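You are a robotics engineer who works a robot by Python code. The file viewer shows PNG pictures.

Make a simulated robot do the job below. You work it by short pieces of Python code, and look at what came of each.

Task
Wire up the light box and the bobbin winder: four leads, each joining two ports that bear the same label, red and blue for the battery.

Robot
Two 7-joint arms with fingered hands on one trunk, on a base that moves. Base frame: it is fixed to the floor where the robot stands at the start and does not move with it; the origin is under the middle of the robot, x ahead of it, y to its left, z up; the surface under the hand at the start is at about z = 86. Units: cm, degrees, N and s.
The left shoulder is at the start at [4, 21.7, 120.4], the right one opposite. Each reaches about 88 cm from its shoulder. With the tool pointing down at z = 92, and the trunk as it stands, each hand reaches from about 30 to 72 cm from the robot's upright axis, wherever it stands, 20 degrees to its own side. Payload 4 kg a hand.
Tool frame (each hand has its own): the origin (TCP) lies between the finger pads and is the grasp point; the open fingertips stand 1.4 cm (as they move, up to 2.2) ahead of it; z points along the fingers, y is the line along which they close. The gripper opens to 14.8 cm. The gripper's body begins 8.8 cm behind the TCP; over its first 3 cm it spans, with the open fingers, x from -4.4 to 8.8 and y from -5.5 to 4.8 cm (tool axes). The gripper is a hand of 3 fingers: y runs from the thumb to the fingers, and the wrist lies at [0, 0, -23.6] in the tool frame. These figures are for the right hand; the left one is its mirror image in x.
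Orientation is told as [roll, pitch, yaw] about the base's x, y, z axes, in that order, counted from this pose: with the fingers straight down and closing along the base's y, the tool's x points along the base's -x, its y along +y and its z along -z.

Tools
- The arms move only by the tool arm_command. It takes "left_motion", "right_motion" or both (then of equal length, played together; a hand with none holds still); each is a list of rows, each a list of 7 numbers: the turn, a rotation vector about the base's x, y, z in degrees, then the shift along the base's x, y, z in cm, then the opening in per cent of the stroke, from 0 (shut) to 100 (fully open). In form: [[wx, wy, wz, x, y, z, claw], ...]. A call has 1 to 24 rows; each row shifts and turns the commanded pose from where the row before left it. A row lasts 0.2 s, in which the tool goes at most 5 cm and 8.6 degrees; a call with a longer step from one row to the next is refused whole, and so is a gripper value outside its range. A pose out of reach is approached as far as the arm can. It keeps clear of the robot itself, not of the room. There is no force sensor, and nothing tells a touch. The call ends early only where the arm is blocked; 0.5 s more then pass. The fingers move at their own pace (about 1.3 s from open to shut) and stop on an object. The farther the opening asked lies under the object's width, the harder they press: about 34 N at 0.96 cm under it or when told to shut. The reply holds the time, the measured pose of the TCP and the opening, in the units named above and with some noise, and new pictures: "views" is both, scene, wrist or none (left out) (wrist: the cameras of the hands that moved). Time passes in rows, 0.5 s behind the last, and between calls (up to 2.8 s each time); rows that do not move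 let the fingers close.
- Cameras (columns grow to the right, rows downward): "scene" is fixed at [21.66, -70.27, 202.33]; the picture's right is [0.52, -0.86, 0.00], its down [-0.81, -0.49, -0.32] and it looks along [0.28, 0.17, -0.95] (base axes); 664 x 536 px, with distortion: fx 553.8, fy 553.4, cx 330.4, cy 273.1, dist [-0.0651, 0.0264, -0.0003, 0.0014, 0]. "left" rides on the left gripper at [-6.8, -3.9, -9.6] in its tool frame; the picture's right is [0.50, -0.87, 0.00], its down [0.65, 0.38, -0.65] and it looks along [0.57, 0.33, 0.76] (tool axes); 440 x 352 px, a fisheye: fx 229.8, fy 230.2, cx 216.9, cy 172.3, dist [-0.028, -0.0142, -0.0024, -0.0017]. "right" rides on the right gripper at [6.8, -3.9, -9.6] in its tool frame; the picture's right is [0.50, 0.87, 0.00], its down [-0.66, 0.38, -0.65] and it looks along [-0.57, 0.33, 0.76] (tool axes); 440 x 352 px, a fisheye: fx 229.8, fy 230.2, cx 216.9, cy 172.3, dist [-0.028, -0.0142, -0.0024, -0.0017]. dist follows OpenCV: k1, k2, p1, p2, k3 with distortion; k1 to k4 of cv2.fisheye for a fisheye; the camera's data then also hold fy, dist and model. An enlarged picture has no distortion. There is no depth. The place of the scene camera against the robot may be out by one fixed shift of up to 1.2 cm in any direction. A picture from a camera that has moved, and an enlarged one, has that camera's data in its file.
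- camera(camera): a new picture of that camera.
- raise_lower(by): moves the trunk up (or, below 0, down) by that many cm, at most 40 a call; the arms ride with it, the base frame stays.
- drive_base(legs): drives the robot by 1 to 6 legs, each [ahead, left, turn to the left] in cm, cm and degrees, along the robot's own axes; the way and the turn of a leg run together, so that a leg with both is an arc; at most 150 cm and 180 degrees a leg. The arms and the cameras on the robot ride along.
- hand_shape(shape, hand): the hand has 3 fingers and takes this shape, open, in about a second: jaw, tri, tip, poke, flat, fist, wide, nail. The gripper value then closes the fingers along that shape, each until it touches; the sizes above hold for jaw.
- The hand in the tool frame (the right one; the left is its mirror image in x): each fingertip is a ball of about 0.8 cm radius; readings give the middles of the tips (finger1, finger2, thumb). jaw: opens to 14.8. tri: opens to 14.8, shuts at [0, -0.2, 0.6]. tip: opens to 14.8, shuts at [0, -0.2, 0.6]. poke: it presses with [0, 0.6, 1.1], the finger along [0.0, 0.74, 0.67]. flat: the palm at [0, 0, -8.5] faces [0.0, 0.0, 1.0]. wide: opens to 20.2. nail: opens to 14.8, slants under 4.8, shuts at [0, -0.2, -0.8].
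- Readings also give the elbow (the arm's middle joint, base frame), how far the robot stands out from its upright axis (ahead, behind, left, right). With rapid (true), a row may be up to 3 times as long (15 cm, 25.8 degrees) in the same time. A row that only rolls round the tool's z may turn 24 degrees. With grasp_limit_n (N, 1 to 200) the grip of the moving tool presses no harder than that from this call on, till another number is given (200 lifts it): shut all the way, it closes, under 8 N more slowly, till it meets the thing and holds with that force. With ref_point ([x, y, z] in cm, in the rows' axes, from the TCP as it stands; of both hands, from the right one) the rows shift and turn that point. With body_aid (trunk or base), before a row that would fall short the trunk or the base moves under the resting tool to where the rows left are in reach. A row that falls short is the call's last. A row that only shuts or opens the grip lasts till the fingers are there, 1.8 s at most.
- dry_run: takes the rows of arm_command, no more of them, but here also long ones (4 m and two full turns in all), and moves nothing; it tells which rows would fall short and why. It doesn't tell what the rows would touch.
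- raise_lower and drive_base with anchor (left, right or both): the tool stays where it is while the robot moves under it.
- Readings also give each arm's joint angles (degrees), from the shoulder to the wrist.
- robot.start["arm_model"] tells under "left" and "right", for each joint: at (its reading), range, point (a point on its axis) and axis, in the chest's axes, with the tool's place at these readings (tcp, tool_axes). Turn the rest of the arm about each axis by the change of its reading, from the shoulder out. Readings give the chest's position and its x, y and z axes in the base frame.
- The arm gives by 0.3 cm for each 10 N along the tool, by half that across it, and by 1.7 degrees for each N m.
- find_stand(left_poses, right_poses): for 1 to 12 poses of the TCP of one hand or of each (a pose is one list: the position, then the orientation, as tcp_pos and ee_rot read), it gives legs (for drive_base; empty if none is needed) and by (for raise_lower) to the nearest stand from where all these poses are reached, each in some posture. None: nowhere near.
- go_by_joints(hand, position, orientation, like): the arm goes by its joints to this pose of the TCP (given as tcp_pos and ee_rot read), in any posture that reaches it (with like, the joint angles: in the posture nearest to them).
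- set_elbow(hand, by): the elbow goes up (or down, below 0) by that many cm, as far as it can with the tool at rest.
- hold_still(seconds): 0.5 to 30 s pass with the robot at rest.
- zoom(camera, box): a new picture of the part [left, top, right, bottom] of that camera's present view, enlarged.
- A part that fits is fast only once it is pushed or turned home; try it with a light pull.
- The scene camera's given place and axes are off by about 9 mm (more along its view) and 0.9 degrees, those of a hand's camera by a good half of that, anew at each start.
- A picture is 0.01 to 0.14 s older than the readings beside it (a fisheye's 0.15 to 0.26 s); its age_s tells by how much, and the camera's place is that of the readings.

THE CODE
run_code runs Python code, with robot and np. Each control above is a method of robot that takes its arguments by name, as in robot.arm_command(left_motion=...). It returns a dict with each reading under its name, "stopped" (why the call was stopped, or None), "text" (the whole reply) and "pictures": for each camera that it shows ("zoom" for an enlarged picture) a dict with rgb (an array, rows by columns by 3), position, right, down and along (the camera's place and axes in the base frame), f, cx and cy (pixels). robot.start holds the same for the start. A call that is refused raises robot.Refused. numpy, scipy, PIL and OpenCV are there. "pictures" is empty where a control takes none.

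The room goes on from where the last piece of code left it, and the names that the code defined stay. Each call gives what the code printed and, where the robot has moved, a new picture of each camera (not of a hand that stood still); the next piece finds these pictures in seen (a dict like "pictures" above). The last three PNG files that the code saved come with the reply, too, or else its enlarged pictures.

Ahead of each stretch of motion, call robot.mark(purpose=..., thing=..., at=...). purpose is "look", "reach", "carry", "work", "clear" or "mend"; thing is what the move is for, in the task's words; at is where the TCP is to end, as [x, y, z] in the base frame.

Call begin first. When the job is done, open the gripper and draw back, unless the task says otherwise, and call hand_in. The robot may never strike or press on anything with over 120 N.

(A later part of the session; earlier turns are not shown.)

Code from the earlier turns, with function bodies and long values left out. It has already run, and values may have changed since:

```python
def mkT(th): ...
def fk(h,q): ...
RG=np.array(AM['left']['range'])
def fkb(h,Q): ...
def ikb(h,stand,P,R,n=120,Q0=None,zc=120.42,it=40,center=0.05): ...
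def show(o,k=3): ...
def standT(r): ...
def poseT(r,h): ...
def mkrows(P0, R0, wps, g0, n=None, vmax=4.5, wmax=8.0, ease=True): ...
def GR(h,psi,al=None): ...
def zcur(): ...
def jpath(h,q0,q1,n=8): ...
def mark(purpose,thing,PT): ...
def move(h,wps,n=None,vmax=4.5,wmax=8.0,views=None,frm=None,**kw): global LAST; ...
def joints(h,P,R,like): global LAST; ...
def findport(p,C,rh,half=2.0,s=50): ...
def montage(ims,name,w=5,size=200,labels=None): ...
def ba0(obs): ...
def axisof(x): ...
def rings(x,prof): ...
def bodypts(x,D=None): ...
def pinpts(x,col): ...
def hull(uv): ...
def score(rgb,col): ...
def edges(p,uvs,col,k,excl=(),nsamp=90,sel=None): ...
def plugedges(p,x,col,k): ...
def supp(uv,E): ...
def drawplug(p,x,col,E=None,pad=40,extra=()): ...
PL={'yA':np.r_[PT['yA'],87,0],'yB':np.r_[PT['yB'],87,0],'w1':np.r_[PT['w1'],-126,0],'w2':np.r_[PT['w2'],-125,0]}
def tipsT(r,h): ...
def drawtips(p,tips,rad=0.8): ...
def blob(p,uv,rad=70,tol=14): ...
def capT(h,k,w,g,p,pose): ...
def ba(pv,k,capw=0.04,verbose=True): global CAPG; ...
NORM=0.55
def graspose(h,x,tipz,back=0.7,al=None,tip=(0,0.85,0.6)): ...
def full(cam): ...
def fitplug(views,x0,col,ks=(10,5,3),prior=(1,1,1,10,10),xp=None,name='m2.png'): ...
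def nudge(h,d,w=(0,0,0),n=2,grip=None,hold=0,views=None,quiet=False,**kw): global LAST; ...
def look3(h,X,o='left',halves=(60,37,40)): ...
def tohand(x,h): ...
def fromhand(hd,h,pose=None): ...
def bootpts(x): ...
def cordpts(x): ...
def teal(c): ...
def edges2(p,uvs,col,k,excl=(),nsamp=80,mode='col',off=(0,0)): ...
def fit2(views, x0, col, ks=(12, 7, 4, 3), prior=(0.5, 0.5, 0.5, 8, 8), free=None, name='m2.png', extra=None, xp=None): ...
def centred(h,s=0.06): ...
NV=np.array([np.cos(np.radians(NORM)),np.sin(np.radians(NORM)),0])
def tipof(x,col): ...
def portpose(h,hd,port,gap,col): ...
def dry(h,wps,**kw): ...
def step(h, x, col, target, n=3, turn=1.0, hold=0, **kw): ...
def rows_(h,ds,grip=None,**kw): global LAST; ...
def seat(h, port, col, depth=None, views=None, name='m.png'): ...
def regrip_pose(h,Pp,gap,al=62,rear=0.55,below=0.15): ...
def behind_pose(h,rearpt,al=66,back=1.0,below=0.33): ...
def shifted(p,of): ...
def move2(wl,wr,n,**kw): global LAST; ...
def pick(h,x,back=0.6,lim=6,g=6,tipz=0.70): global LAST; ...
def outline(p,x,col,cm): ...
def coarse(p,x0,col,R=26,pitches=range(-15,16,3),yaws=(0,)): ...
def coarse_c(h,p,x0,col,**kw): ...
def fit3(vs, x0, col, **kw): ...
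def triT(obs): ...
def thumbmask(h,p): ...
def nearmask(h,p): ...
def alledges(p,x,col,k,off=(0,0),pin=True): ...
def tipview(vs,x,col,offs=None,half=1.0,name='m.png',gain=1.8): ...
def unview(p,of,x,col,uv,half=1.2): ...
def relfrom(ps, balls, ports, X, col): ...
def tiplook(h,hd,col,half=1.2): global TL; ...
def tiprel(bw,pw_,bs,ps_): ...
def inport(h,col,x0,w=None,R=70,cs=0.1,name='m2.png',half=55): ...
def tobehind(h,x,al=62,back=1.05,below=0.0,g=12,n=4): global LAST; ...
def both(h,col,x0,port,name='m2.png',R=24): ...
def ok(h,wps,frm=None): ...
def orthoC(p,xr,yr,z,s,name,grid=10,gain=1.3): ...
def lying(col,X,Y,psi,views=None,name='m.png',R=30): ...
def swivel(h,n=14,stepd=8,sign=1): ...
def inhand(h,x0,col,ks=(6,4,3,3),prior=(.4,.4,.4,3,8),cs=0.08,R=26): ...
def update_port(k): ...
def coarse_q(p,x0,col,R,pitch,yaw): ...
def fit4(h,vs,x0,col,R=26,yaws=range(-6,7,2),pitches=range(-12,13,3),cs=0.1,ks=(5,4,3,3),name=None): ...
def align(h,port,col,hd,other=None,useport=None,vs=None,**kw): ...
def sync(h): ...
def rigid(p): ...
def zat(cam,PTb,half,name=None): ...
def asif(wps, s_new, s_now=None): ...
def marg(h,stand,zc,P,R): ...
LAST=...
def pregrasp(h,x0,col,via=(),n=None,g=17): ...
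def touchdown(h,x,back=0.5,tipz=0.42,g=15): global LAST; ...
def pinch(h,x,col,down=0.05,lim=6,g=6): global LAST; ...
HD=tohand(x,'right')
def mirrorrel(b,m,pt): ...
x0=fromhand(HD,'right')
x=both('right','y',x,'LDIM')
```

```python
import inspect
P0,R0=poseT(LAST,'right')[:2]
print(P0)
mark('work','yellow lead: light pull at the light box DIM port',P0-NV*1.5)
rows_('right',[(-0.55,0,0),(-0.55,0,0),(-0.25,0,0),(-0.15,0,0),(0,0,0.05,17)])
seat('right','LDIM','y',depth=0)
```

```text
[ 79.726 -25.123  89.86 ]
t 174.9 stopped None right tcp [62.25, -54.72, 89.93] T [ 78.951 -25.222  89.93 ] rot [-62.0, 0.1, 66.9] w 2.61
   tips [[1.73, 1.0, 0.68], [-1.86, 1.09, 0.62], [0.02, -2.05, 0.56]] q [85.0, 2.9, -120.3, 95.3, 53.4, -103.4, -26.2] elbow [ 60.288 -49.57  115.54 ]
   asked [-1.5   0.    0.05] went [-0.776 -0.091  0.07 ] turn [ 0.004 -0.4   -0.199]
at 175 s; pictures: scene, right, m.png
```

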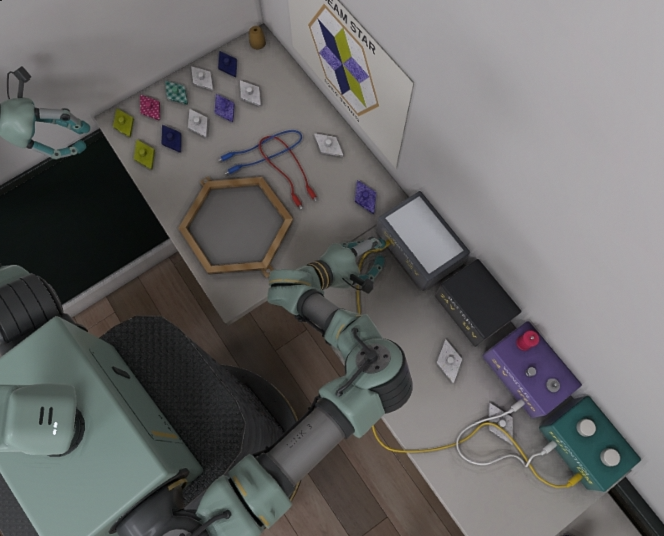

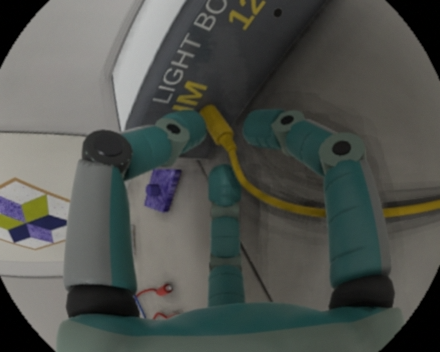

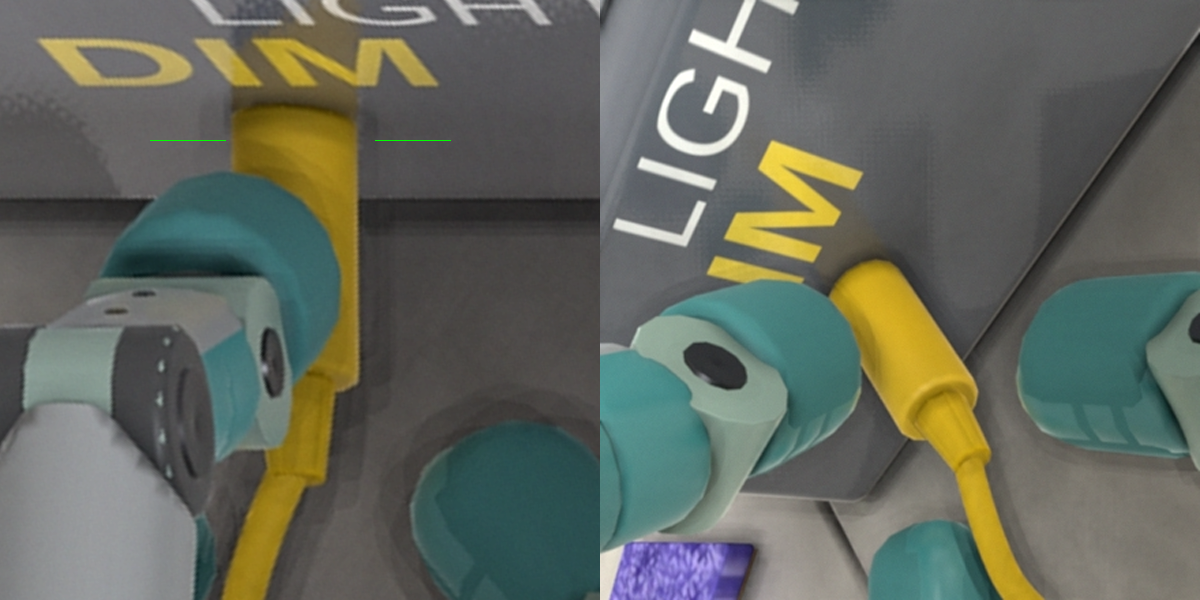

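```python
P0,R0=poseT(LAST,'right')[:2]
wps=[(P0+np.array([-1,0,2.5]),R0,17),(P0+np.array([-4,-3,7]),R0,17),(np.array([65,-48,100.]),GR('right',40,55),17)]
print(dry('right',wps))
print(standT(LAST))
```

```text
8 every row is in reach
True
[ 17.71  -32.967   6.   ]
at 175 s; pictures: scene
```

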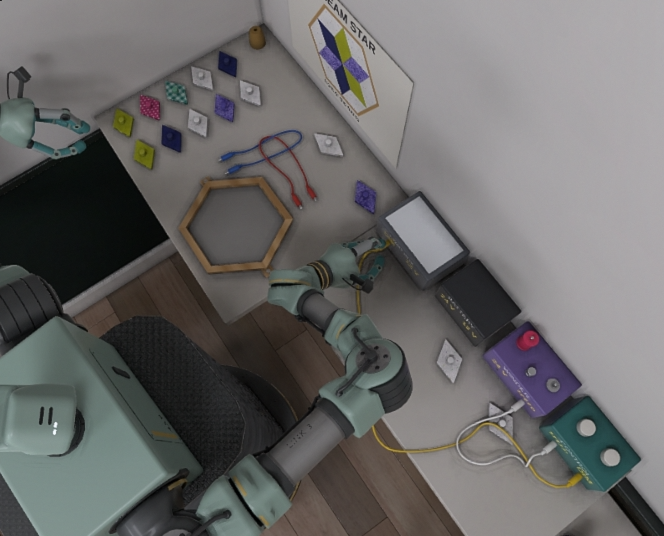

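```python
wps=[(P0+np.array([-1,0,2.5]),R0,17),(P0+np.array([-4,-3,7]),GR('right',10,58),17),(np.array([70,-40,100.]),GR('right',55,55),17),(np.array([65,-50,101.]),GR('right',100,55),17)]
if dry('right',wps):
    mark('clear','yellow lead, let go and draw back',wps[-1][0])
    move('right',wps)
    p=full('scene')
    orthoC(p,(50,96),(-95,-15),86.2,12,'o.png',grid=10)
```

```text
15 every row is in reach
t 178.7 stopped None right tcp [39.53, -71.82, 100.87] T [ 64.977 -49.987 100.87 ] rot [-54.9, -0.4, 166.6] w 2.56
   tips [[1.73, 1.0, 0.68], [-1.84, 1.0, 0.6], [0.02, -2.05, 0.56]] q [111.9, 60.1, -133.2, 98.3, -35.3, 62.8, -113.9] elbow [ 46.504 -82.688 125.93 ]
   err [-0.023  0.013 -0.13 ] [-0.169  0.376  0.2  ]
at 179 s; pictures: scene, right, o.png
```

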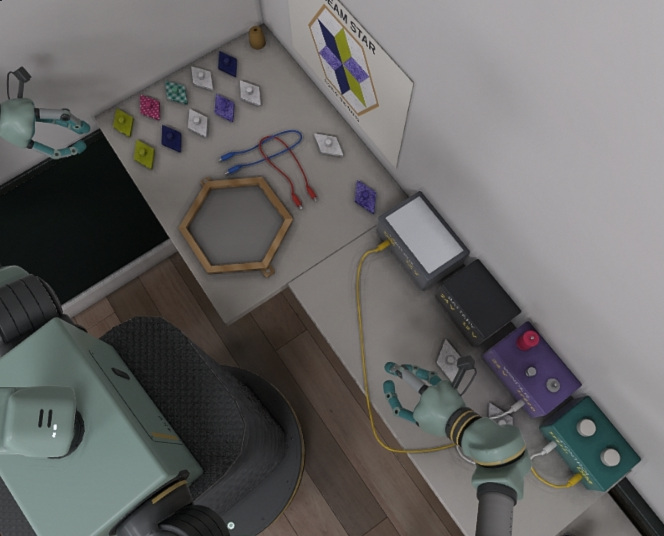

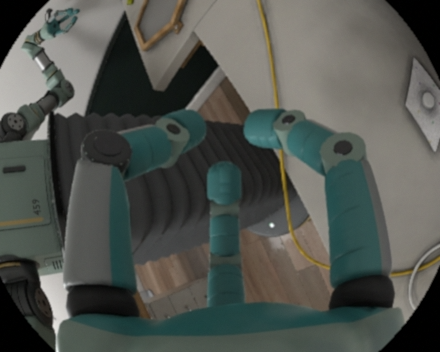

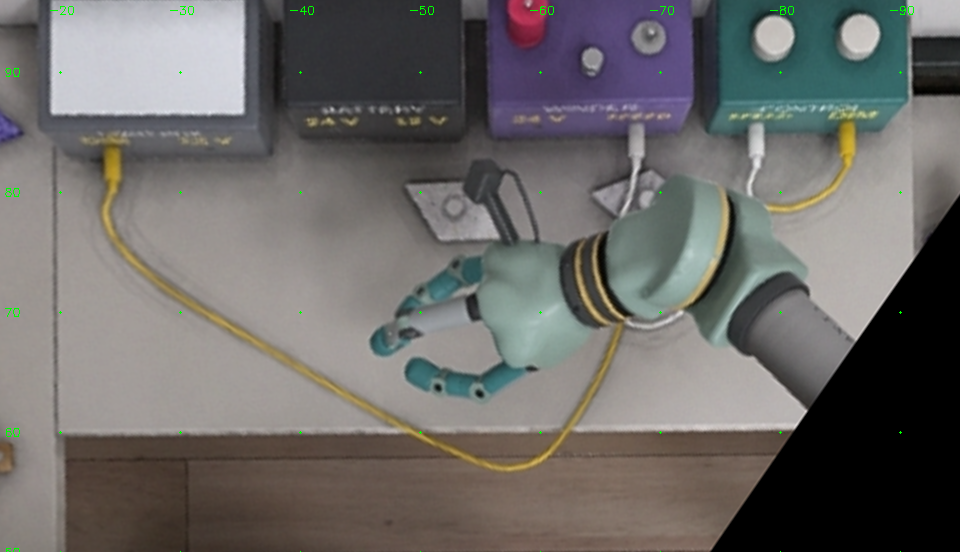

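```python
z=zat('scene',np.array([73,6,86.3]),17)
print(type(z))
orthoC(z,(58,90),(-14,22),86.3,28,'o.png',grid=5)
print(PL)
print(LAST.keys())
```

```text
<class 'dict'>
{'yA': array([ 70.788, -46.405,  86.605,  96.214,  -0.134]), 'yB': array([ 66.381, -46.87 ,  86.621,  99.15 ,   0.004]), 'w1': array([  69.44 ,  -31.347,   86.66 , -126.203,   -0.495]), 'w2': array([ 64.553, -35.617,  86.62 , 112.097,  -0.027]), 'r1': array([ 76.184,  -4.972,  86.62 , -93.907,   0.068]), 'r2': array([ 72.333,  -4.696,  86.62 , -93.692,   0.107]), 'b1': array([ 65.016,  14.459,  86.62 , 174.234,  -0.025]), 'b2': array([ 64.612,  10.584,  86.62 , 174.5  ,  -0.044])}
dict_keys(['stopped', 'text', 'time_s', 'left_tcp_pos', 'left_ee_rot', 'left_grip_width', 'left_shape', 'left_fingertips', 'left_joint angles', 'left_elbow', 'right_tcp_pos', 'right_ee_rot', 'right_grip_width', 'right_shape', 'right_fingertips', 'right_joint angles', 'right_elbow', "right joints allow a turn about the tool's z of", 'trunk travel left (down, up)', 'robot x, y, heading', 'stands out', 'chest position', 'chest axes', 'pictures'])
at 179 s; pictures: o.png
```

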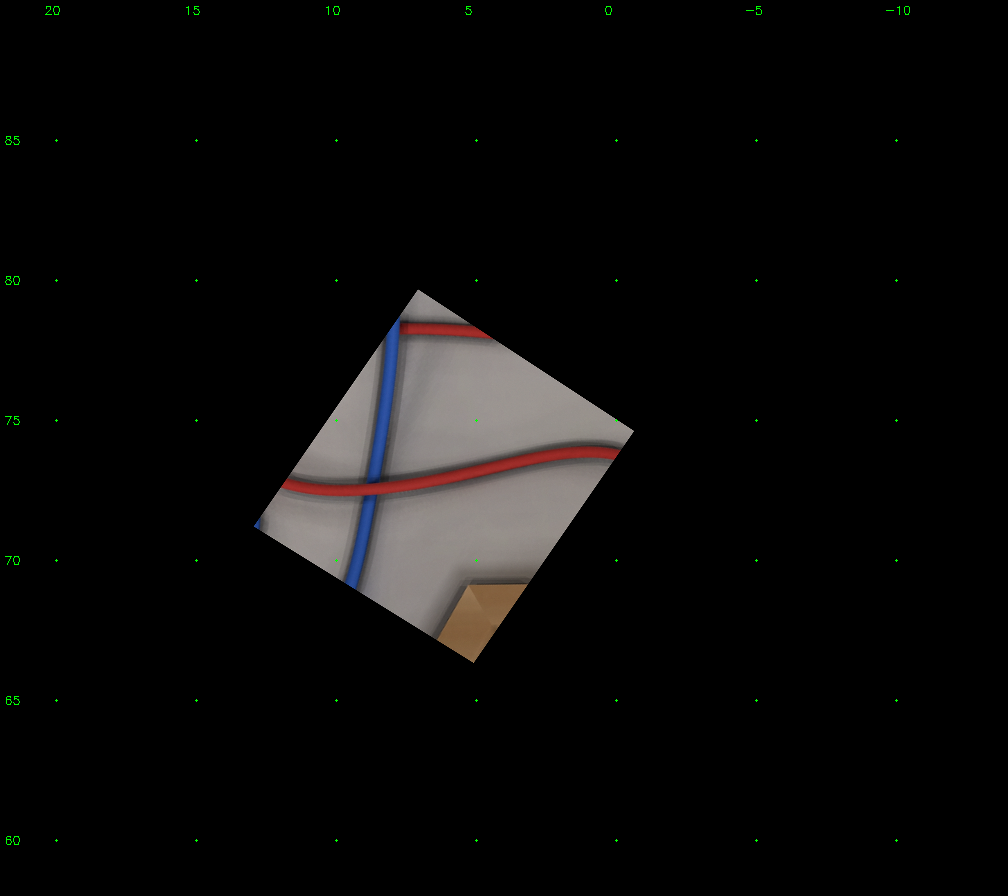

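```python
z=zat('scene',np.array([73,6,86.3]),75)
orthoC(z,(54,92),(-20,26),86.3,24,'o.png',grid=5)
import dis
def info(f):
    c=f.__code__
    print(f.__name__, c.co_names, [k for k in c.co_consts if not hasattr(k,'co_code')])
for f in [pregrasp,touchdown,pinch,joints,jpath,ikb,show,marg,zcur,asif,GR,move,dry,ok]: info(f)
```

```text
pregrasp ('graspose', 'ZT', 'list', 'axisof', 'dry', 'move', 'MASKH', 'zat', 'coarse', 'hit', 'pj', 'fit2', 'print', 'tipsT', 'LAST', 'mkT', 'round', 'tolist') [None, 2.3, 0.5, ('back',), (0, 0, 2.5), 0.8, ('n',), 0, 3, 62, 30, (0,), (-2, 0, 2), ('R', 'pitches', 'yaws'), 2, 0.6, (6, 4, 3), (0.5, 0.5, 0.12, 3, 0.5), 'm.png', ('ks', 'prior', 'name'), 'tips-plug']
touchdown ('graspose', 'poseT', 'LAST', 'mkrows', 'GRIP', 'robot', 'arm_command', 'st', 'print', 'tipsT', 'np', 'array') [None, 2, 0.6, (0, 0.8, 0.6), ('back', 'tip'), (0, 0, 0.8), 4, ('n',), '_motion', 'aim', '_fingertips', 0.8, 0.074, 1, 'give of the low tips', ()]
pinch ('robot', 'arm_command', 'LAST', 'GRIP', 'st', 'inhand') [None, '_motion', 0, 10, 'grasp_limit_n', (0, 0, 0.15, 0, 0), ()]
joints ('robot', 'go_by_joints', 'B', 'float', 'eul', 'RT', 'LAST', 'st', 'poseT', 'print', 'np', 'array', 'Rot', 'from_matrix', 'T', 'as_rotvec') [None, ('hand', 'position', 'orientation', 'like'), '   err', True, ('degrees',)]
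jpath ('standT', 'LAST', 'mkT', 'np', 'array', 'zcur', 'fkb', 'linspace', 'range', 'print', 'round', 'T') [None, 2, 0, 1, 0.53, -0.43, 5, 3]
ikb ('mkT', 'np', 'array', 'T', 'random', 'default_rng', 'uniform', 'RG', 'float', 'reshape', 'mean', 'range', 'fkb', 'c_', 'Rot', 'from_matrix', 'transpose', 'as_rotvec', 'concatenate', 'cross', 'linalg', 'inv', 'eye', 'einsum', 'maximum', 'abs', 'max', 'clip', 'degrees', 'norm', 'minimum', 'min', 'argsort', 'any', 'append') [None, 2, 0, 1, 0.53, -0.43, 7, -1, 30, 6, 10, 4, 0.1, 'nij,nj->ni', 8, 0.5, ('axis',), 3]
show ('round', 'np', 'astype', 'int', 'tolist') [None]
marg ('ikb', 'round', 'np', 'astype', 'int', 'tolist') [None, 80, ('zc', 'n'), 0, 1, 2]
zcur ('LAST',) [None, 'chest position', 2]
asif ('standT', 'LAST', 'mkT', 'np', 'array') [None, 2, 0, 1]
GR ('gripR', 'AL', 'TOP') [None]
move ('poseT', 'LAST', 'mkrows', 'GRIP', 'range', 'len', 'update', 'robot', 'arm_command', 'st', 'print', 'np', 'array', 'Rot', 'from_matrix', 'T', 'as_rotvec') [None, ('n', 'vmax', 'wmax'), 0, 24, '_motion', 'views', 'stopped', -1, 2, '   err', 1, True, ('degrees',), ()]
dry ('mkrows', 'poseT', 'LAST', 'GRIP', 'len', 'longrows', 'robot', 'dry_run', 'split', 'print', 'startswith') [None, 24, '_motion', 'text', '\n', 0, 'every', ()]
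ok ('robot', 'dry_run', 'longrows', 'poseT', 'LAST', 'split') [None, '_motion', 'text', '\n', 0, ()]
at 179 s; pictures: o.png
```

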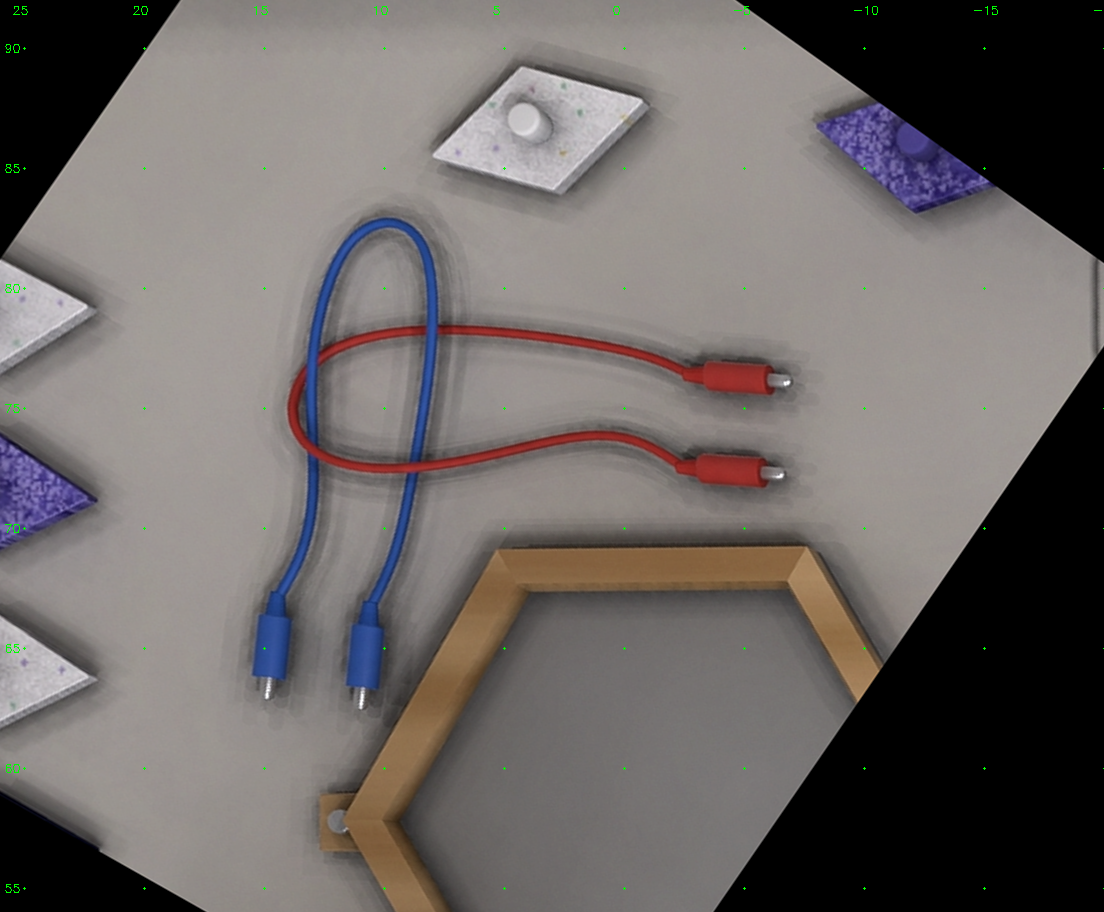

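```python
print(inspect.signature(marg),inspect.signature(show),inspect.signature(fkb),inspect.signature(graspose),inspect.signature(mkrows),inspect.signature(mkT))
print(RG['left'] if isinstance(RG,dict) else RG)
S5=(17,-20,-35)
K={'pick':((65.3,14.5,87.0),174,55),'pull':((50,13,99),185,55),'lift':((55,-5,124),270,55),'lay':((68,-30,108),330,55),'B24':((81,-43.3,89.3),0.55,55),'r1':((76.2,-5,87),-94,55),'B12':((81,-50.3,89.3),0.55,55)}
for k,(P,ps,al) in K.items():
    r=ikb('left',S5,np.array(P,float),GR('left',ps,al))
    print(k); 
    try: show(r)
    except Exception as e: print(type(r),r)
```

```text
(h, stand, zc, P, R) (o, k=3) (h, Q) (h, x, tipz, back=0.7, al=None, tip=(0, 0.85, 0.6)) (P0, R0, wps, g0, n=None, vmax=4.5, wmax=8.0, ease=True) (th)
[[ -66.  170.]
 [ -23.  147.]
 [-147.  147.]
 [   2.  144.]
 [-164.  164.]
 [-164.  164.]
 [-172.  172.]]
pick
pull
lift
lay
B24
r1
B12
at 179 s; pictures: none, as the robot has not moved
```

```python
for k,(P,ps,al) in K.items():
    r=ikb('left',S5,np.array(P,float),GR('left',ps,al))
    print(k, show(r,5))
print(type(r), r[0] if len(r) else None)
print(LAST['left_joint angles'])
```

```text
pick [(38, [71, 24, 109, 63, -83, -126, -15], [67, -8, 109]), (37, [72, 24, 110, 63, 8, 125, 77], [68, -8, 110]), (25, [74, 75, -112, 63, -117, 139, 138], [62, 17, 116])]
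pull [(33, [74, 16, 95, 111, -91, -118, -52], [67, -13, 111]), (33, [74, 16, 95, 111, 9, 118, 48], [67, -13, 111]), (13, [-35, 134, -48, 111, -41, 80, 150], [61, 9, 139]), (2, [-53, 145, -54, 111, -157, -76, -10], [65, 1, 136]), (2, [65, 107, -89, 111, -107, 138, 170], [48, 29, 124])]
lift [(15, [150, 6, 85, 129, -12, 141, 129], [51, -9, 152]), (15, [154, 6, 88, 129, -87, -135, 58], [49, -8, 153]), (15, [-1, 71, 74, 129, -86, 125, -42], [54, 24, 111]), (15, [80, 123, -47, 129, -51, 83, -64], [36, 31, 126]), (8, [40, 62, 51, 129, -156, -155, -95], [61, 16, 110])]
lay []
B24 [(42, [70, 19, -91, 86, 58, -118, -35], [65, -16, 108]), (29, [40, 6, -39, 86, 119, 115, 26], [54, -18, 94]), (28, [40, 5, -39, 86, 15, -115, -78], [54, -18, 94]), (7, [96, 7, -138, 86, -157, 89, 110], [64, -24, 122])]
r1 [(58, [-8, 56, 20, 83, -101, 97, -108], [50, 20, 100]), (46, [21, 86, -55, 83, -36, 60, -126], [56, 23, 116]), (30, [77, 86, -117, 83, -27, 59, -131], [57, 22, 118]), (26, [-8, 55, 20, 82, 138, -98, 131], [50, 20, 100]), (19, [87, 28, 128, 82, 44, 137, 137], [69, -7, 117])]
B12 [(30, [70, 7, -89, 68, 53, -110, -43], [62, -23, 108]), (19, [47, -4, -40, 68, 120, 107, 34], [53, -24, 97]), (19, [46, -4, -39, 68, 7, -106, -79], [53, -25, 97]), (13, [92, -1, -134, 68, -151, 86, 101], [61, -28, 120])]
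<class 'list'> (np.float64(30.45330629929932), array([  69.647,    7.453,  -88.719,   67.552,   53.134, -110.321,
        -43.32 ]), array([ 61.846, -23.015, 107.911]))
[154.7, 128.1, -103.9, 107.5, 144.3, -125.5, -172.2]
at 179 s; pictures: none, as the robot has not moved
```

```python
print(LAST['trunk travel left (down, up)'], LAST['stands out'])
KL={'b1':((65.3,14.5,87.0),174,55),'B24':((81,-43.3,89.3),0.55,55),'r1':((76.2,-5,87),-94,55),'B12':((81,-50.3,89.3),0.55,55)}
KR={'p90':((68,-19,87),90,55),'p110':((68,-19,87),110,55),'W24':((81.2,-59.7,89.3),0.55,55),'L12':((79.5,-33.2,89.3),0.55,55)}
for S in [(17,-24,-20),(17,-20,-20),(17,-22,-27),(17,-20,-35),(17,-25,-12)]:
  for zc in (120.4,127):
    print(S,zc)
    for h,KK in (('left',KL),('right',KR)):
        for k,(P,ps,al) in KK.items():
            r=ikb(h,S,np.array(P,float),GR(h,ps,al),zc=zc,n=60)
            print('   ',h,k,show(r,2))
```

```text
121], [36, -71, 106]), (3, [40, -19, 23, 80, 161, 79, -63], [40, -44, 95])]
    right L12 [(27, [64, 4, -88, 86, 35, -78, -84], [45, -57, 105]), (12, [34, -11, -42, 86, 150, 80, 4], [37, -45, 93])]
(17, -24, -20) 127
    left b1 []
    left B24 [(27, [62, 4, -91, 70, 39, -100, -50], [58, -17, 110]), (18, [38, -5, -46, 70, 126, 93, 39], [49, -19, 100])]
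    left r1 [(48, [29, 53, -31, 58, -91, 93, -124], [51, 17, 108]), (40, [52, 61, -81, 58, -50, 75, -132], [54, 18, 115])]
    left B12 [(13, [62, -10, -90, 48, 36, -89, -57], [55, -25, 111]), (7, [47, -16, -49, 48, 129, 85, 51], [49, -26, 105])]
    right p90 [(19, [64, -4, -97, 48, -61, 56, -102], [46, -52, 111]), (18, [55, -5, -75, 48, 126, -68, 119], [44, -51, 107])]
    right p110 []
    right W24 [(50, [61, 27, -83, 71, 33, -35, -116], [37, -69, 111]), (4, [37, -19, 26, 71, 25, -67, 152], [39, -44, 101])]
    right L12 [(25, [60, 2, -92, 77, 26, -69, -83], [44, -55, 109]), (13, [31, -10, -43, 77, 151, 67, 12], [35, -45, 98])]
(17, -20, -20) 120.4
    left b1 [(31, [77, 13, 113, 48, -85, -133, 4], [64, -3, 111]), (30, [77, 13, 113, 48, -3, 134, 85], [64, -3, 111])]
    left B24 [(22, [70, -1, -93, 68, 50, -104, -49], [59, -16, 108]), (14, [46, -9, -48, 68, 126, 102, 34], [51, -18, 97])]
    left r1 [(64, [30, 55, -27, 73, -93, 90, -108], [51, 22, 103]), (55, [63, 66, -88, 73, -50, 67, -117], [54, 24, 112])]
    left B12 [(7, [70, -16, -90, 43, 44, -91, -60], [54, -24, 109]), (3, [83, -20, -128, 43, -150, 78, 87], [54, -26, 115])]
    right p90 [(27, [73, 4, -100, 62, -57, 54, -95], [46, -54, 109]), (26, [58, 3, -70, 62, 124, -74, 132], [44, -52, 102])]
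    right p110 [(5, [70, -18, -90, 12, -79, 105, -142], [48, -39, 109]), (4, [74, -19, -133, 12, -149, -103, 99], [48, -39, 109])]
    right W24 [(48, [68, 32, -84, 76, 46, -38, -124], [36, -68, 109]), (11, [67, 32, -83, 76, -153, 38, 36], [36, -68, 108])]
    right L12 [(32, [68, 9, -93, 88, 36, -73, -82], [44, -56, 107]), (12, [32, -10, -34, 88, 152, 79, -4], [36, -42, 92])]
(17, -20, -20) 127
    left b1 [(26, [67, 19, 115, 30, -74, -138, 17], [62, 2, 113]), (25, [67, 19, 113, 30, 2, 139, 91], [62, 2, 113])]
    left B24 [(20, [63, -3, -91, 59, 38, -95, -53], [57, -17, 110]), (12, [43, -11, -48, 59, 127, 89, 45], [49, -18, 103])]
    left r1 [(55, [29, 50, -30, 63, -93, 89, -117], [51, 19, 107]), (46, [54, 60, -84, 63, -48, 68, -126], [55, 21, 115])]
    left B12 []
    right p90 [(23, [64, 0, -96, 50, -61, 59, -105], [45, -50, 111]), (21, [51, -2, -63, 50, 120, -78, 122], [42, -48, 106])]
    right p110 []
    right W24 [(52, [65, 29, -90, 67, 36, -27, -118], [37, -66, 113]), (9, [54, 27, -68, 67, -155, 35, 23], [35, -65, 109])]
    right L12 [(30, [61, 7, -93, 80, 26, -65, -84], [43, -54, 109]), (9, [29, -9, -36, 80, 155, 66, 3], [34, -42, 97])]
(17, -22, -27) 120.4
    left b1 [(36, [75, 20, 111, 54, 2, 128, 81], [66, -6, 111]), (36, [75, 20, 111, 54, -86, -128, -7], [66, -6, 111])]
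    left B24 [(35, [65, 12, -85, 82, 50, -115, -45], [62, -16, 106]), (23, [41, 0, -42, 82, 121, 110, 27], [52, -18, 95])]
    left r1 [(61, [11, 63, -11, 76, -88, 89, -111], [51, 21, 104]), (49, [56, 77, -86, 76, -43, 66, -123], [55, 22, 114])]
    left B12 [(23, [71, 0, -92, 63, 51, -104, -48], [60, -23, 109]), (14, [49, -9, -45, 63, 124, 102, 37], [52, -25, 99])]
    right p90 [(15, [67, -8, -90, 50, -72, 66, -98], [44, -51, 107]), (13, [58, -10, -68, 50, 124, -79, 128], [42, -49, 103])]
    right p110 []
    right W24 [(44, [72, 21, -91, 69, 47, -35, -124], [36, -68, 110]), (14, [73, 21, -93, 69, -150, 34, 41], [36, -68, 110])]
    right L12 [(21, [67, -2, -92, 80, 35, -70, -88], [43, -55, 106]), (8, [36, -15, -44, 80, 154, 75, 2], [36, -43, 94])]
(17, -22, -27) 127
    left b1 [(33, [65, 24, 114, 39, -77, -131, 4], [64, -2, 113]), (31, [65, 24, 112, 39, 9, 133, 87], [64, -2, 112])]
    left B24 [(33, [60, 10, -88, 73, 41, -105, -47], [60, -16, 109]), (22, [37, -1, -42, 73, 124, 97, 38], [51, -18, 99])]
    left r1 [(53, [13, 57, -16, 66, -89, 88, -119], [51, 19, 108]), (40, [45, 70, -80, 66, -41, 67, -132], [55, 20, 117])]
    left B12 [(19, [64, -4, -91, 52, 40, -94, -52], [57, -24, 111]), (12, [46, -11, -44, 52, 125, 89, 48], [50, -25, 104])]
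    right p90 [(9, [62, -14, -93, 34, -68, 69, -112], [43, -47, 111]), (8, [56, -15, -72, 34, 129, -77, 113], [42, -46, 109])]
    right p110 []
    right W24 [(40, [67, 17, -94, 59, 40, -25, -123], [36, -65, 113]), (12, [61, 17, -80, 59, -152, 30, 28], [35, -65, 110])]
    right L12 [(19, [60, -4, -92, 71, 25, -61, -90], [41, -53, 109]), (8, [33, -14, -45, 71, 156, 62, 10], [34, -43, 99])]
(17, -20, -35) 120.4
    left b1 [(38, [72, 24, 109, 63, -83, -126, -15], [67, -8, 109]), (37, [72, 24, 110, 63, 8, 125, 78], [68, -8, 110])]
    left B24 [(42, [66, 19, -85, 86, 55, -120, -38], [65, -16, 106]), (29, [40, 6, -39, 86, 119, 115, 26], [54, -18, 94])]
    left r1 [(57, [-9, 56, 19, 83, -100, 96, -108], [50, 21, 101]), (43, [54, 87, -92, 83, -31, 59, -129], [57, 23, 117])]
    left B12 [(30, [72, 7, -93, 68, 56, -109, -41], [62, -23, 109]), (20, [47, -3, -41, 68, 10, -108, -77], [54, -24, 98])]
    right p90 [(2, [67, -21, -90, 33, -72, 78, -112], [42, -45, 108]), (1, [60, -22, -64, 33, 126, -88, 120], [41, -44, 105])]
    right p110 []
    right W24 [(32, [72, 9, -89, 54, -132, 29, 18], [35, -62, 109]), (31, [78, 8, -105, 54, 63, -21, -137], [36, -62, 112])]
    right L12 [(14, [65, -9, -90, 72, 35, -62, -99], [39, -52, 106]), (3, [38, -20, -46, 72, 160, 69, 0], [34, -41, 95])]
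(17, -20, -35) 127
    left b1 [(35, [62, 26, 111, 51, -72, -129, -6], [66, -5, 111]), (35, [63, 26, 112, 51, 15, 128, 82], [66, -5, 112])]
    left B24 [(40, [63, 17, -91, 78, 47, -109, -38], [63, -17, 111]), (27, [36, 4, -39, 78, 122, 102, 37], [52, -17, 99])]
    left r1 [(56, [-7, 58, 3, 73, -87, 84, -116], [51, 20, 108]), (34, [38, 79, -83, 73, -26, 60, -138], [58, 21, 120])]
    left B12 [(27, [65, 4, -92, 58, 45, -100, -45], [60, -24, 111]), (17, [44, -6, -39, 58, 122, 94, 46], [51, -24, 103])]
    right p90 []
    right p110 []
    right W24 [(27, [67, 4, -93, 41, -119, 18, 10], [36, -59, 113]), (24, [76, 1, -123, 41, 66, -5, -134], [38, -59, 117])]
    right L12 [(12, [59, -11, -91, 63, 25, -53, -101], [38, -49, 109]), (2, [35, -20, -47, 63, 162, 56, 7], [33, -41, 101])]
(17, -25, -12) 120.4
    left b1 [(0, [73, 23, 128, 11, -70, -164, 44], [59, 5, 109])]
    left B24 [(21, [69, -2, -92, 72, 47, -102, -53], [58, -16, 107]), (13, [45, -10, -51, 72, 129, 100, 32], [50, -19, 97])]
    left r1 [(53, [46, 51, -46, 60, -90, 96, -119], [50, 17, 105]), (31, [37, 34, 0, 60, 130, -130, 141], [50, 11, 98])]
    left B12 [(7, [68, -16, -90, 50, 42, -92, -61], [54, -24, 108]), (2, [53, -21, -55, 50, 134, 91, 44], [49, -25, 102])]
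    right p90 [(33, [63, 10, -83, 71, 126, -55, 133], [48, -57, 105]), (32, [76, 9, -105, 71, -50, 40, -86], [50, -57, 111])]
    right p110 [(20, [69, -3, -88, 42, -73, 84, -118], [51, -50, 108]), (16, [58, -7, -52, 42, 127, -103, 125], [49, -47, 103])]
    right W24 [(54, [71, 41, -93, 89, 35, -46, -99], [39, -74, 111]), (35, [41, 30, -40, 89, 42, -63, -137], [36, -68, 98])]
    right L12 [(34, [68, 11, -93, 93, 37, -83, -72], [49, -58, 107]), (18, [33, -5, -39, 93, 146, 86, 5], [39, -47, 91])]
(17, -25, -12) 127
    left b1 []
    left B24 [(18, [61, -5, -90, 62, 34, -92, -58], [55, -17, 109]), (12, [41, -11, -51, 62, 130, 87, 42], [48, -19, 102])]
    left r1 [(42, [44, 44, -45, 47, -92, 96, -130], [51, 14, 109]), (41, [37, 31, -1, 47, 121, -123, 124], [50, 9, 104])]
    left B12 [(2, [61, -21, -90, 35, 30, -79, -65], [51, -26, 111])]
    right p90 [(29, [57, 6, -81, 61, 127, -57, 122], [47, -55, 108]), (29, [66, 6, -101, 61, -54, 45, -95], [49, -55, 112])]
    right p110 []
    right W24 [(57, [52, 36, -71, 81, 30, -43, -115], [37, -71, 109]), (5, [35, -18, 36, 81, 26, -73, 150], [40, -42, 100])]
    right L12 [(33, [60, 10, -92, 85, 27, -76, -75], [47, -57, 109]), (17, [28, -5, -38, 85, 147, 72, 11], [36, -46, 96])]
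at 179 s; pictures: none, as the robot has not moved
```

```python
o=fkb('left',np.array([LAST['left_joint angles']],float))
print([np.shape(a) for a in o]); 
for a in o: print(np.round(a,2))
print(LAST['trunk travel left (down, up)'], LAST['stands out'],LAST['chest position'],LAST['chest axes'],LAST['robot x, y, heading'])
dis.dis(jpath)
```

```text
[(1, 3), (1, 3, 3), (1, 7, 3), (1, 7, 3)]
[[ 27.86  55.93 -14.48]]
[[[-0.48 -0.56  0.68]
  [-0.88  0.31 -0.37]
  [-0.   -0.77 -0.64]]]
[[[  3.55  14.94   0.06]
  [  3.55  21.96   0.04]
  [  0.69  30.58  -6.11]
  [ -4.37  52.46 -18.67]
  [  0.65  58.24 -13.26]
  [ 11.89  64.59   0.53]
  [ 15.62  62.58  -2.97]]]
[[[ 0.   -1.    0.  ]
  [-0.91  0.    0.42]
  [ 0.26 -0.79  0.56]
  [ 0.8  -0.15 -0.58]
  [-0.6  -0.34 -0.73]
  [-0.82 -0.53  0.23]
  [-0.68  0.37  0.64]]]
[-37.4, 13.2] [55.3, 27.6, 70.6, 59.9] [3.23, -37.54, 120.31] [[0.954, -0.2998, -0.0024], [0.2998, 0.954, -0.0006], [0.0025, -0.0002, 1.0]] [3.02, -37.3, -17.6]
  3           RESUME                   0

  4           LOAD_GLOBAL              1 (standT + NULL)
              LOAD_GLOBAL              2 (LAST)
              CALL                     1
              STORE_FAST               4 (s)
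              LOAD_GLOBAL              5 (mkT + NULL)
              LOAD_FAST                4 (s)
              LOAD_CONST               1 (2)
              BINARY_SUBSCR
              CALL                     1
              STORE_FAST               5 (Rb)
              LOAD_GLOBAL              6 (np)
              LOAD_ATTR                9 (array + NULL|self)
              LOAD_FAST                4 (s)
              LOAD_CONST               2 (0)
              BINARY_SUBSCR
              LOAD_FAST                4 (s)
              LOAD_CONST               3 (1)
              BINARY_SUBSCR
              LOAD_CONST               2 (0)
              BUILD_LIST               3
              CALL                     1
              LOAD_FAST                5 (Rb)
              LOAD_GLOBAL              6 (np)
              LOAD_ATTR                9 (array + NULL|self)
              LOAD_CONST               4 (0.53)
              LOAD_CONST               5 (-0.43)
              LOAD_GLOBAL             11 (zcur + NULL)
              CALL                     0
              BUILD_LIST               3
              CALL                     1
              BINARY_OP                4 (@)
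              BINARY_OP                0 (+)
              STORE_FAST               6 (c)

  5           LOAD_GLOBAL             13 (fkb + NULL)
              LOAD_FAST                0 (h)
              LOAD_GLOBAL              6 (np)
              LOAD_ATTR               15 (linspace + NULL|self)
              LOAD_FAST_LOAD_FAST     18 (q0, q1)
              LOAD_FAST                3 (n)
              LOAD_CONST               3 (1)
              BINARY_OP                0 (+)
              CALL                     3
              CALL                     2
              UNPACK_SEQUENCE          4
              STORE_FAST_STORE_FAST  120 (p, r)
              STORE_FAST_STORE_FAST  154 (pts, _)

  6           LOAD_GLOBAL             17 (range + NULL)
              LOAD_FAST                3 (n)
              LOAD_CONST               3 (1)
              BINARY_OP                0 (+)
              CALL                     1
              GET_ITER
      L1:     FOR_ITER               131 (to L2)
              STORE_FAST              11 (i)
              LOAD_GLOBAL             19 (print + NULL)
              LOAD_GLOBAL              6 (np)
              LOAD_ATTR               21 (round + NULL|self)
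              LOAD_FAST_LOAD_FAST    123 (p, i)
              BINARY_SUBSCR
              LOAD_FAST                5 (Rb)
              LOAD_ATTR               22 (T)
              BINARY_OP                4 (@)
              LOAD_FAST                6 (c)
              BINARY_OP                0 (+)
              CALL                     1
              LOAD_GLOBAL              6 (np)
              LOAD_ATTR               21 (round + NULL|self)
              LOAD_FAST_LOAD_FAST    155 (pts, i)
              LOAD_CONST               6 (5)
              BUILD_TUPLE              2
              BINARY_SUBSCR
              LOAD_FAST                5 (Rb)
              LOAD_ATTR               22 (T)
              BINARY_OP                4 (@)
              LOAD_FAST                6 (c)
              BINARY_OP                0 (+)
              CALL                     1
              LOAD_GLOBAL              6 (np)
              LOAD_ATTR               21 (round + NULL|self)
              LOAD_FAST_LOAD_FAST    155 (pts, i)
              LOAD_CONST               7 (3)
              BUILD_TUPLE              2
              BINARY_SUBSCR
              LOAD_FAST                5 (Rb)
              LOAD_ATTR               22 (T)
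              BINARY_OP                4 (@)
              LOAD_FAST                6 (c)
              BINARY_OP                0 (+)
              CALL                     1
              CALL                     3
              POP_TOP
              JUMP_BACKWARD          133 (to L1)
      L2:     END_FOR
              POP_TOP
              RETURN_CONST             0 (None)
at 179 s; pictures: none, as the robot has not moved
```

```python
from scipy.spatial.transform import Rotation as Rot, Slerp
RGm=np.array(RG['left'] if isinstance(RG,dict) else RG,float)
def cloud(h,S,P,R,zc,Q0=None,n=400,it=30,seed=0):
    Rb=mkT(S[2]); c=np.array([S[0],S[1],0])+Rb@np.array([0.53,-0.43,zc])
    p=Rb.T@(np.array(P,float)-c); r=Rb.T@R
    rng=np.random.default_rng(seed)
    Q=rng.uniform(RGm[:,0],RGm[:,1],(n,7))
    if Q0 is not None and len(Q0): Q=np.r_[Q,Q0]
    for _ in range(it):
        pp,rr,pts,ax=fkb(h,Q)
        e=np.c_[p-pp,30*Rot.from_matrix(r@rr.transpose(0,2,1)).as_rotvec()]
        J=np.concatenate([np.cross(ax,pp[:,None]-pts),30*ax],2).transpose(0,2,1)
        dq=np.einsum('nji,nj->ni',J,np.linalg.solve(J@J.transpose(0,2,1)+1.0*np.eye(6),e[...,None])[...,0])
        dq=np.degrees(dq); m=np.abs(dq).max(1,keepdims=True); dq*=np.minimum(1,25/np.maximum(m,1e-9))
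        Q=np.clip(Q+dq,RGm[:,0],RGm[:,1])
    pp,rr,pts,ax=fkb(h,Q)
    e=np.c_[p-pp,30*Rot.from_matrix(r@rr.transpose(0,2,1)).as_rotvec()]
    k=np.linalg.norm(e,axis=1)<0.15
    Q=Q[k]; el=pts[k,3]@Rb.T+c
    mg=np.minimum(Q-RGm[:,0],RGm[:,1]-Q).min(1)
    return Q,mg,el
def densify(W,dp=4,da=7):
    out=[W[0]]
    for a,b in zip(W[:-1],W[1:]):
        a=np.array(a,float);b=np.array(b,float)
        n=int(np.ceil(max(np.linalg.norm(b[:3]-a[:3])/dp,np.abs(b[3:5]-a[3:5]).max()/da,1)))
        out+=[a+(b-a)*(i+1)/n for i in range(n)]
    return [np.array(o,float) for o in out]
def graph(h,S,W,zc,step=22,n=300):
    D=densify(W); C=[]; prev=None
    for d in D:
        z=d[5] if len(d)>5 else zc
        Q,mg,el=cloud(h,S,d[:3],GR(h,d[3],d[4]),z,Q0=prev,n=n)
        if len(Q)>500:
            k=np.random.default_rng(1).choice(len(Q),500,replace=False); Q,mg,el=Q[k],mg[k],el[k]
        C.append((Q,mg,el)); prev=Q
        if not len(Q): print('none at',d); return None
    # backward DP: best min-margin to the end
    V=[None]*len(D); N=[None]*len(D); V[-1]=C[-1][1].copy()
    for i in range(len(D)-2,-1,-1):
        dq=np.abs(C[i][0][:,None]-C[i+1][0][None]).max(2)
        val=np.where(dq<step,V[i+1][None]-0.02*dq,-1e3)
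        N[i]=val.argmax(1); V[i]=np.minimum(C[i][1],val.max(1))
    return D,C,V,N
def trace(G,j=None,every=3):
    D,C,V,N=G
    if j is None: j=V[0].argmax()
    print('value',V[0][j])
    for i in range(len(D)):
        if i%every==0 or i==len(D)-1: print(np.round(D[i]).astype(int).tolist(),np.round(C[i][0][j]).astype(int).tolist(),int(C[i][1][j]),np.round(C[i][2][j]).astype(int).tolist())
        if i<len(D)-1: j=N[i][j]
S6=(17,-22,-27)
W=[(65.3,14.5,87,174,55),(64,14.5,89.5,174,55),(54,13,98,185,55),(54,9,111,210,62),(63,0,125,250,75),(70,-26,125,270,75),(70,-32,117,272,70),(69,-43,102,300,60),(74,-43.3,92,360,55),(81,-43.3,89.3,360.5,55)]
import time; t0=time.time()
G=graph('left',S6,W,120.4); print(time.time()-t0)
trace(G)
D,C,V,N=G
o=np.argsort(-V[0]); seenq=[]
for j in o:
    if all(np.abs(C[0][0][j]-q).max()>35 for q in seenq):
        seenq.append(C[0][0][j]); print(round(V[0][j]),np.round(C[0][0][j]).astype(int).tolist(),round(C[0][1][j]),np.round(C[0][2][j]))
```

```text
7.79873514175415
value -1000.0
[65, 14, 87, 174, 55] [80, 23, 123, 54, -103, -120, -6] 23 [66, -4, 113]
[59, 14, 94, 180, 55] [-66, 105, 30, 82, -105, 135, 152] 0 [56, 21, 123]
[54, 12, 101, 191, 57] [92, 13, 103, 96, -102, -121, -26] 36 [67, -10, 121]
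[54, 9, 111, 210, 62] [96, 17, 92, 96, -44, 164, 38] 0 [67, -8, 124]
[58, 4, 118, 230, 68] [138, 28, 120, 91, -81, -164, 69] 0 [59, 3, 143]
[63, 0, 125, 250, 75] [9, 75, 34, 92, -73, 126, -93] 37 [50, 25, 113]
[66, -11, 125, 259, 75] [32, 68, 12, 105, -74, 99, -66] 38 [54, 22, 111]
[69, -22, 125, 267, 75] [70, 75, -44, 112, -62, 59, -51] 31 [56, 21, 118]
[70, -30, 120, 271, 72] [114, 69, -107, 116, -50, 29, -47] 27 [59, 18, 126]
[70, -36, 111, 283, 66] [124, 51, -136, 125, 6, -15, -75] 11 [62, 10, 132]
[69, -43, 102, 300, 60] [108, 33, -128, 125, 24, -55, -59] 18 [66, -3, 128]
[71, -43, 99, 320, 58] [102, 23, -126, 123, 42, -83, -40] 21 [66, -9, 126]
[72, -43, 95, 340, 57] [89, 17, -114, 113, 61, -109, -29] 31 [66, -14, 119]
[74, -43, 92, 360, 55] [77, 10, -101, 96, 73, -130, -19] 33 [64, -18, 112]
[81, -43, 89, 360, 55] [69, 12, -90, 82, 53, -113, -42] 35 [63, -16, 107]
-1000 [80, 23, 123, 54, -103, -120, -6] 24 [ 66.  -4. 113.]
-1000 [60, 18, 84, 54, -30, -164, 13] 0 [ 63.  -5. 104.]
-1000 [90, 58, -147, 54, -94, 128, 134] 0 [ 63.  13. 118.]
-1000 [62, 18, 87, 54, 4, 157, 52] 7 [ 64.  -6. 105.]
-1000 [80, 23, 123, 54, -5, 120, 92] 24 [ 66.  -4. 113.]
-1000 [68, 65, -98, 54, -141, 158, 120] 6 [ 60.  16. 113.]
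-1000 [68, 19, 99, 54, -66, -140, -4] 24 [ 65.  -6. 108.]
at 179 s; pictures: none, as the robot has not moved
```

```python
def starts(G):
    D,C,V,N=G
    o=np.argsort(-V[0]); seenq=[]
    for j in o:
        if V[0][j]>-500 and all(np.abs(C[0][0][j]-q).max()>35 for q in seenq):
            seenq.append(C[0][0][j]); print('start',round(V[0][j]),np.round(C[0][0][j]).astype(int).tolist(),round(C[0][1][j]),np.round(C[0][2][j]))
W=[(65.3,14.5,87,174,55),(64,14.5,89.5,174,55),(55,14,98,165,55),(58,14,110,130,58),(68,4,125,80,72),(76,-17,125,45,72),(75,-28,116,30,68),(72,-41,102,5,60),(74,-43.3,92,0,55),(81,-43.3,89.3,0.5,55)]
G=graph('left',S6,W,120.4)
if G: trace(G,every=2); starts(G)
```

```text
value 5.382414753707442
[65, 14, 87, 174, 55] [72, 20, 107, 54, -79, -132, -6] 31 [65, -6, 110]
[62, 14, 92, 172, 55] [67, 11, 89, 74, -66, -139, -22] 25 [64, -11, 107]
[57, 14, 96, 167, 55] [60, 6, 76, 93, -61, -143, -39] 20 [62, -13, 103]
[56, 14, 100, 158, 56] [54, 5, 62, 103, -58, -148, -54] 15 [60, -13, 100]
[57, 14, 105, 144, 57] [50, 6, 47, 109, -54, -152, -69] 11 [59, -12, 99]
[58, 14, 110, 130, 58] [48, 11, 34, 114, -47, -157, -83] 7 [59, -10, 99]
[60, 12, 114, 118, 62] [50, 10, 23, 116, -48, -155, -93] 8 [60, -11, 99]
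[63, 9, 118, 105, 65] [52, 10, 13, 117, -46, -154, -102] 9 [60, -12, 101]
[66, 6, 121, 92, 68] [55, 10, 5, 118, -42, -153, -110] 11 [61, -13, 103]
[68, 4, 125, 80, 72] [59, 10, -2, 120, -36, -152, -117] 11 [62, -14, 105]
[71, -3, 125, 68, 72] [60, 2, -7, 118, -30, -156, -112] 8 [60, -19, 105]
[73, -10, 125, 57, 72] [60, -4, -11, 114, -23, -156, -108] 8 [59, -22, 105]
[76, -17, 125, 45, 72] [61, -9, -14, 109, -18, -153, -105] 11 [57, -25, 106]
[76, -22, 120, 38, 70] [55, -12, -18, 110, -12, -155, -98] 9 [54, -26, 103]
[75, -28, 116, 30, 68] [50, -14, -23, 108, -5, -155, -90] 8 [51, -27, 100]
[74, -33, 110, 20, 65] [44, -14, -29, 109, 5, -155, -83] 9 [49, -26, 97]
[73, -38, 105, 10, 62] [40, -11, -35, 107, 14, -152, -77] 11 [49, -24, 95]
[73, -42, 99, 3, 58] [40, -5, -44, 103, 25, -146, -69] 18 [50, -21, 94]
[74, -43, 92, 0, 55] [45, 4, -56, 96, 35, -136, -58] 26 [54, -17, 96]
[81, -43, 89, 0, 55] [68, 12, -90, 82, 53, -114, -42] 35 [63, -16, 107]
start 5 [72, 20, 107, 54, -79, -132, -6] 32 [ 65.  -6. 110.]
start 5 [63, 18, 88, 54, -43, -155, 5] 9 [ 64.  -6. 105.]
start 5 [86, 27, 136, 54, -121, -114, -2] 11 [ 67.  -2. 116.]
start 5 [62, 18, 87, 54, 4, 157, 52] 7 [ 64.  -6. 105.]
start 5 [79, 22, 120, 54, -2, 122, 89] 27 [ 66.  -5. 113.]
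at 179 s; pictures: none, as the robot has not moved
```

```python
def graph(h,S,W,zc,step=22,n=250,elmin=0,filt=None):
    D=densify(W); C=[]; prev=None
    for d in D:
        z=d[5] if len(d)>5 else zc
        Q,mg,el=cloud(h,S,d[:3],GR(h,d[3],d[4]),z,Q0=prev,n=n)
        k=el[:,2]>elmin
        if filt is not None: k&=filt(Q)
        Q,mg,el=Q[k],mg[k],el[k]
        if len(Q)>500:
            k=np.random.default_rng(1).choice(len(Q),500,replace=False); Q,mg,el=Q[k],mg[k],el[k]
        C.append((Q,mg,el)); prev=Q
        if not len(Q): print('none at',d); return None
    V=[None]*len(D); N=[None]*len(D); V[-1]=C[-1][1].copy(); brk=False
    for i in range(len(D)-2,-1,-1):
        dq=np.abs(C[i][0][:,None]-C[i+1][0][None]).max(2)
        val=np.where(dq<step,V[i+1][None]-0.02*dq,-1e3)
        N[i]=val.argmax(1); V[i]=np.minimum(C[i][1],val.max(1))
        if V[i].max()<-500 and not brk: print('break at',np.round(D[i])); brk=True
    return D,C,V,N
for S in (S6,S5):
  for zc in (120.4,127):
    for al in (55,48):
        Q,mg,el=cloud('left',S,(65.3,14.5,87),GR('left',174,al),zc,n=1500)
        k=Q[:,2]<0
        if k.any():
            j=np.where(k)[0][mg[k].argmax()]; print(S,zc,al,np.round(Q[j]),round(mg[j]),np.round(el[j]))
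W=[(65.3,14.5,87,174,55,120.4),(64,14.5,89.5,174,55,120.4),(55,14,98,174,45,120.4),(58,12,110,150,20,120.4),(58,12,123,150,20,133.4),(66,0,125,60,15,133.4),(72,-15,125,-30,30,133.4),(72,-28,125,-60,50,133.4),(72,-28,112,-60,50,120.4),(71,-41,100,-35,55,120.4),(74,-43.3,92,0,55,120.4),(81,-43.3,89.3,0.5,55,120.4)]
G=graph('left',S6,W,120.4,elmin=104,filt=lambda Q:Q[:,2]<20)
if G: trace(G,every=2); starts(G)
```

```text
(17, -22, -27) 120.4 55 [  79.   63. -120.   54. -118.  143.  130.] 21 [ 61.  15. 115.]
(17, -22, -27) 120.4 48 [  80.   69. -113.   64. -118.  135.  142.] 29 [ 59.  18. 116.]
(17, -22, -27) 127 55 [  66.   55. -116.   39. -113.  136.  127.] 28 [ 62.  11. 117.]
(17, -22, -27) 127 48 [  60.   64.  -94.   54. -123.  132.  139.] 32 [ 59.  16. 117.]
(17, -20, -35) 120.4 55 [  79.   75. -120.   63. -113.  136.  139.] 27 [ 62.  17. 117.]
(17, -20, -35) 120.4 48 [  56.   81.  -84.   72. -124.  138.  145.] 26 [ 59.  20. 116.]
(17, -20, -35) 127 55 [  61.   68. -108.   51. -109.  130.  138.] 34 [ 63.  14. 118.]
(17, -20, -35) 127 48 [  34.   73.  -63.   63. -129.  135.  143.] 29 [ 59.  18. 117.]
break at [ 62.   6. 124. 102.  17. 133.]
value -1000.0
[65, 14, 87, 174, 55, 120] [90, 58, -147, 54, -94, 128, 134] 0 [63, 13, 118]
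[62, 14, 92, 174, 52, 120] [107, 70, -147, 76, -104, 130, 147] 0 [58, 19, 122]
[57, 14, 96, 174, 48, 120] [127, 85, -147, 96, -124, 146, 152] 0 [52, 25, 121]
[56, 14, 101, 168, 39, 120] [-14, 121, -22, 110, -85, 103, 166] 6 [51, 21, 137]
[57, 12, 107, 156, 26, 120] [-13, 147, -34, 117, 162, -74, 12] 0 [48, 10, 149]
[58, 12, 113, 150, 20, 124] [33, 100, -18, 119, -140, 164, 131] 0 [46, 28, 130]
[58, 12, 120, 150, 20, 130] [33, 100, -18, 119, -140, 164, 131] 0 [46, 28, 136]
[59, 11, 123, 143, 20, 133] [16, 111, -11, 120, 164, -132, 63] 0 [45, 26, 146]
[60, 9, 123, 129, 19, 133] [6, 109, 3, 122, 164, -136, 58] 0 [47, 25, 146]
[61, 7, 124, 115, 18, 133] [165, 78, -147, 124, -138, 157, 114] 0 [51, 25, 141]
[62, 6, 124, 102, 17, 133] [163, 74, -147, 125, -128, 143, 114] 0 [51, 24, 144]
[64, 4, 124, 88, 17, 133] [162, 70, -147, 126, -122, 133, 109] 0 [52, 22, 146]
[65, 2, 125, 74, 16, 133] [-7, 147, -7, 126, 140, -70, -33] 0 [45, 10, 163]
[66, 0, 125, 60, 15, 133] [-7, 147, -5, 126, 139, -67, -45] 0 [46, 10, 163]
[67, -2, 125, 46, 17, 133] [136, 69, -116, 127, 149, -134, -4] 14 [56, 20, 144]
[68, -5, 125, 32, 20, 133] [130, 68, -108, 129, 145, -133, -15] 14 [57, 19, 143]
[69, -7, 125, 18, 22, 133] [126, 67, -103, 131, 138, -129, -29] 13 [58, 18, 143]
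[70, -9, 125, 5, 24, 133] [118, 67, -95, 132, 132, -126, -42] 12 [59, 17, 141]
[71, -12, 125, -9, 27, 133] [109, 67, -85, 132, 127, -122, -58] 12 [59, 17, 139]
[72, -14, 125, -23, 29, 133] [98, 67, -72, 130, 122, -118, -75] 13 [60, 17, 137]
[72, -18, 125, -36, 34, 133] [85, 65, -58, 131, 115, -113, -90] 13 [61, 16, 133]
[72, -23, 125, -48, 42, 133] [74, 61, -49, 131, 105, -104, -104] 12 [62, 14, 130]
[72, -28, 125, -60, 50, 133] [60, 52, -33, 129, 99, -100, -120] 15 [62, 10, 124]
[72, -28, 118, -60, 50, 127] [60, 52, -33, 129, 99, -100, -120] 15 [62, 10, 117]
[72, -28, 112, -60, 50, 120] [60, 52, -33, 129, 99, -100, -120] 15 [62, 10, 111]
[72, -33, 107, -50, 52, 120] [53, 39, -37, 132, 81, -112, -103] 11 [63, 3, 105]
[71, -38, 102, -40, 54, 120] [56, 32, -56, 129, 62, -113, -86] 15 [63, -2, 104]
[72, -41, 98, -28, 55, 120] [60, 25, -70, 121, 55, -121, -66] 23 [63, -7, 104]
[73, -42, 95, -14, 55, 120] [66, 19, -83, 110, 60, -130, -42] 33 [64, -12, 107]
[74, -43, 92, 0, 55, 120] [76, 10, -100, 96, 73, -130, -19] 33 [64, -17, 111]
[81, -43, 89, 0, 55, 120] [69, 12, -91, 82, 53, -113, -42] 35 [63, -16, 107]
at 179 s; pictures: none, as the robot has not moved
```

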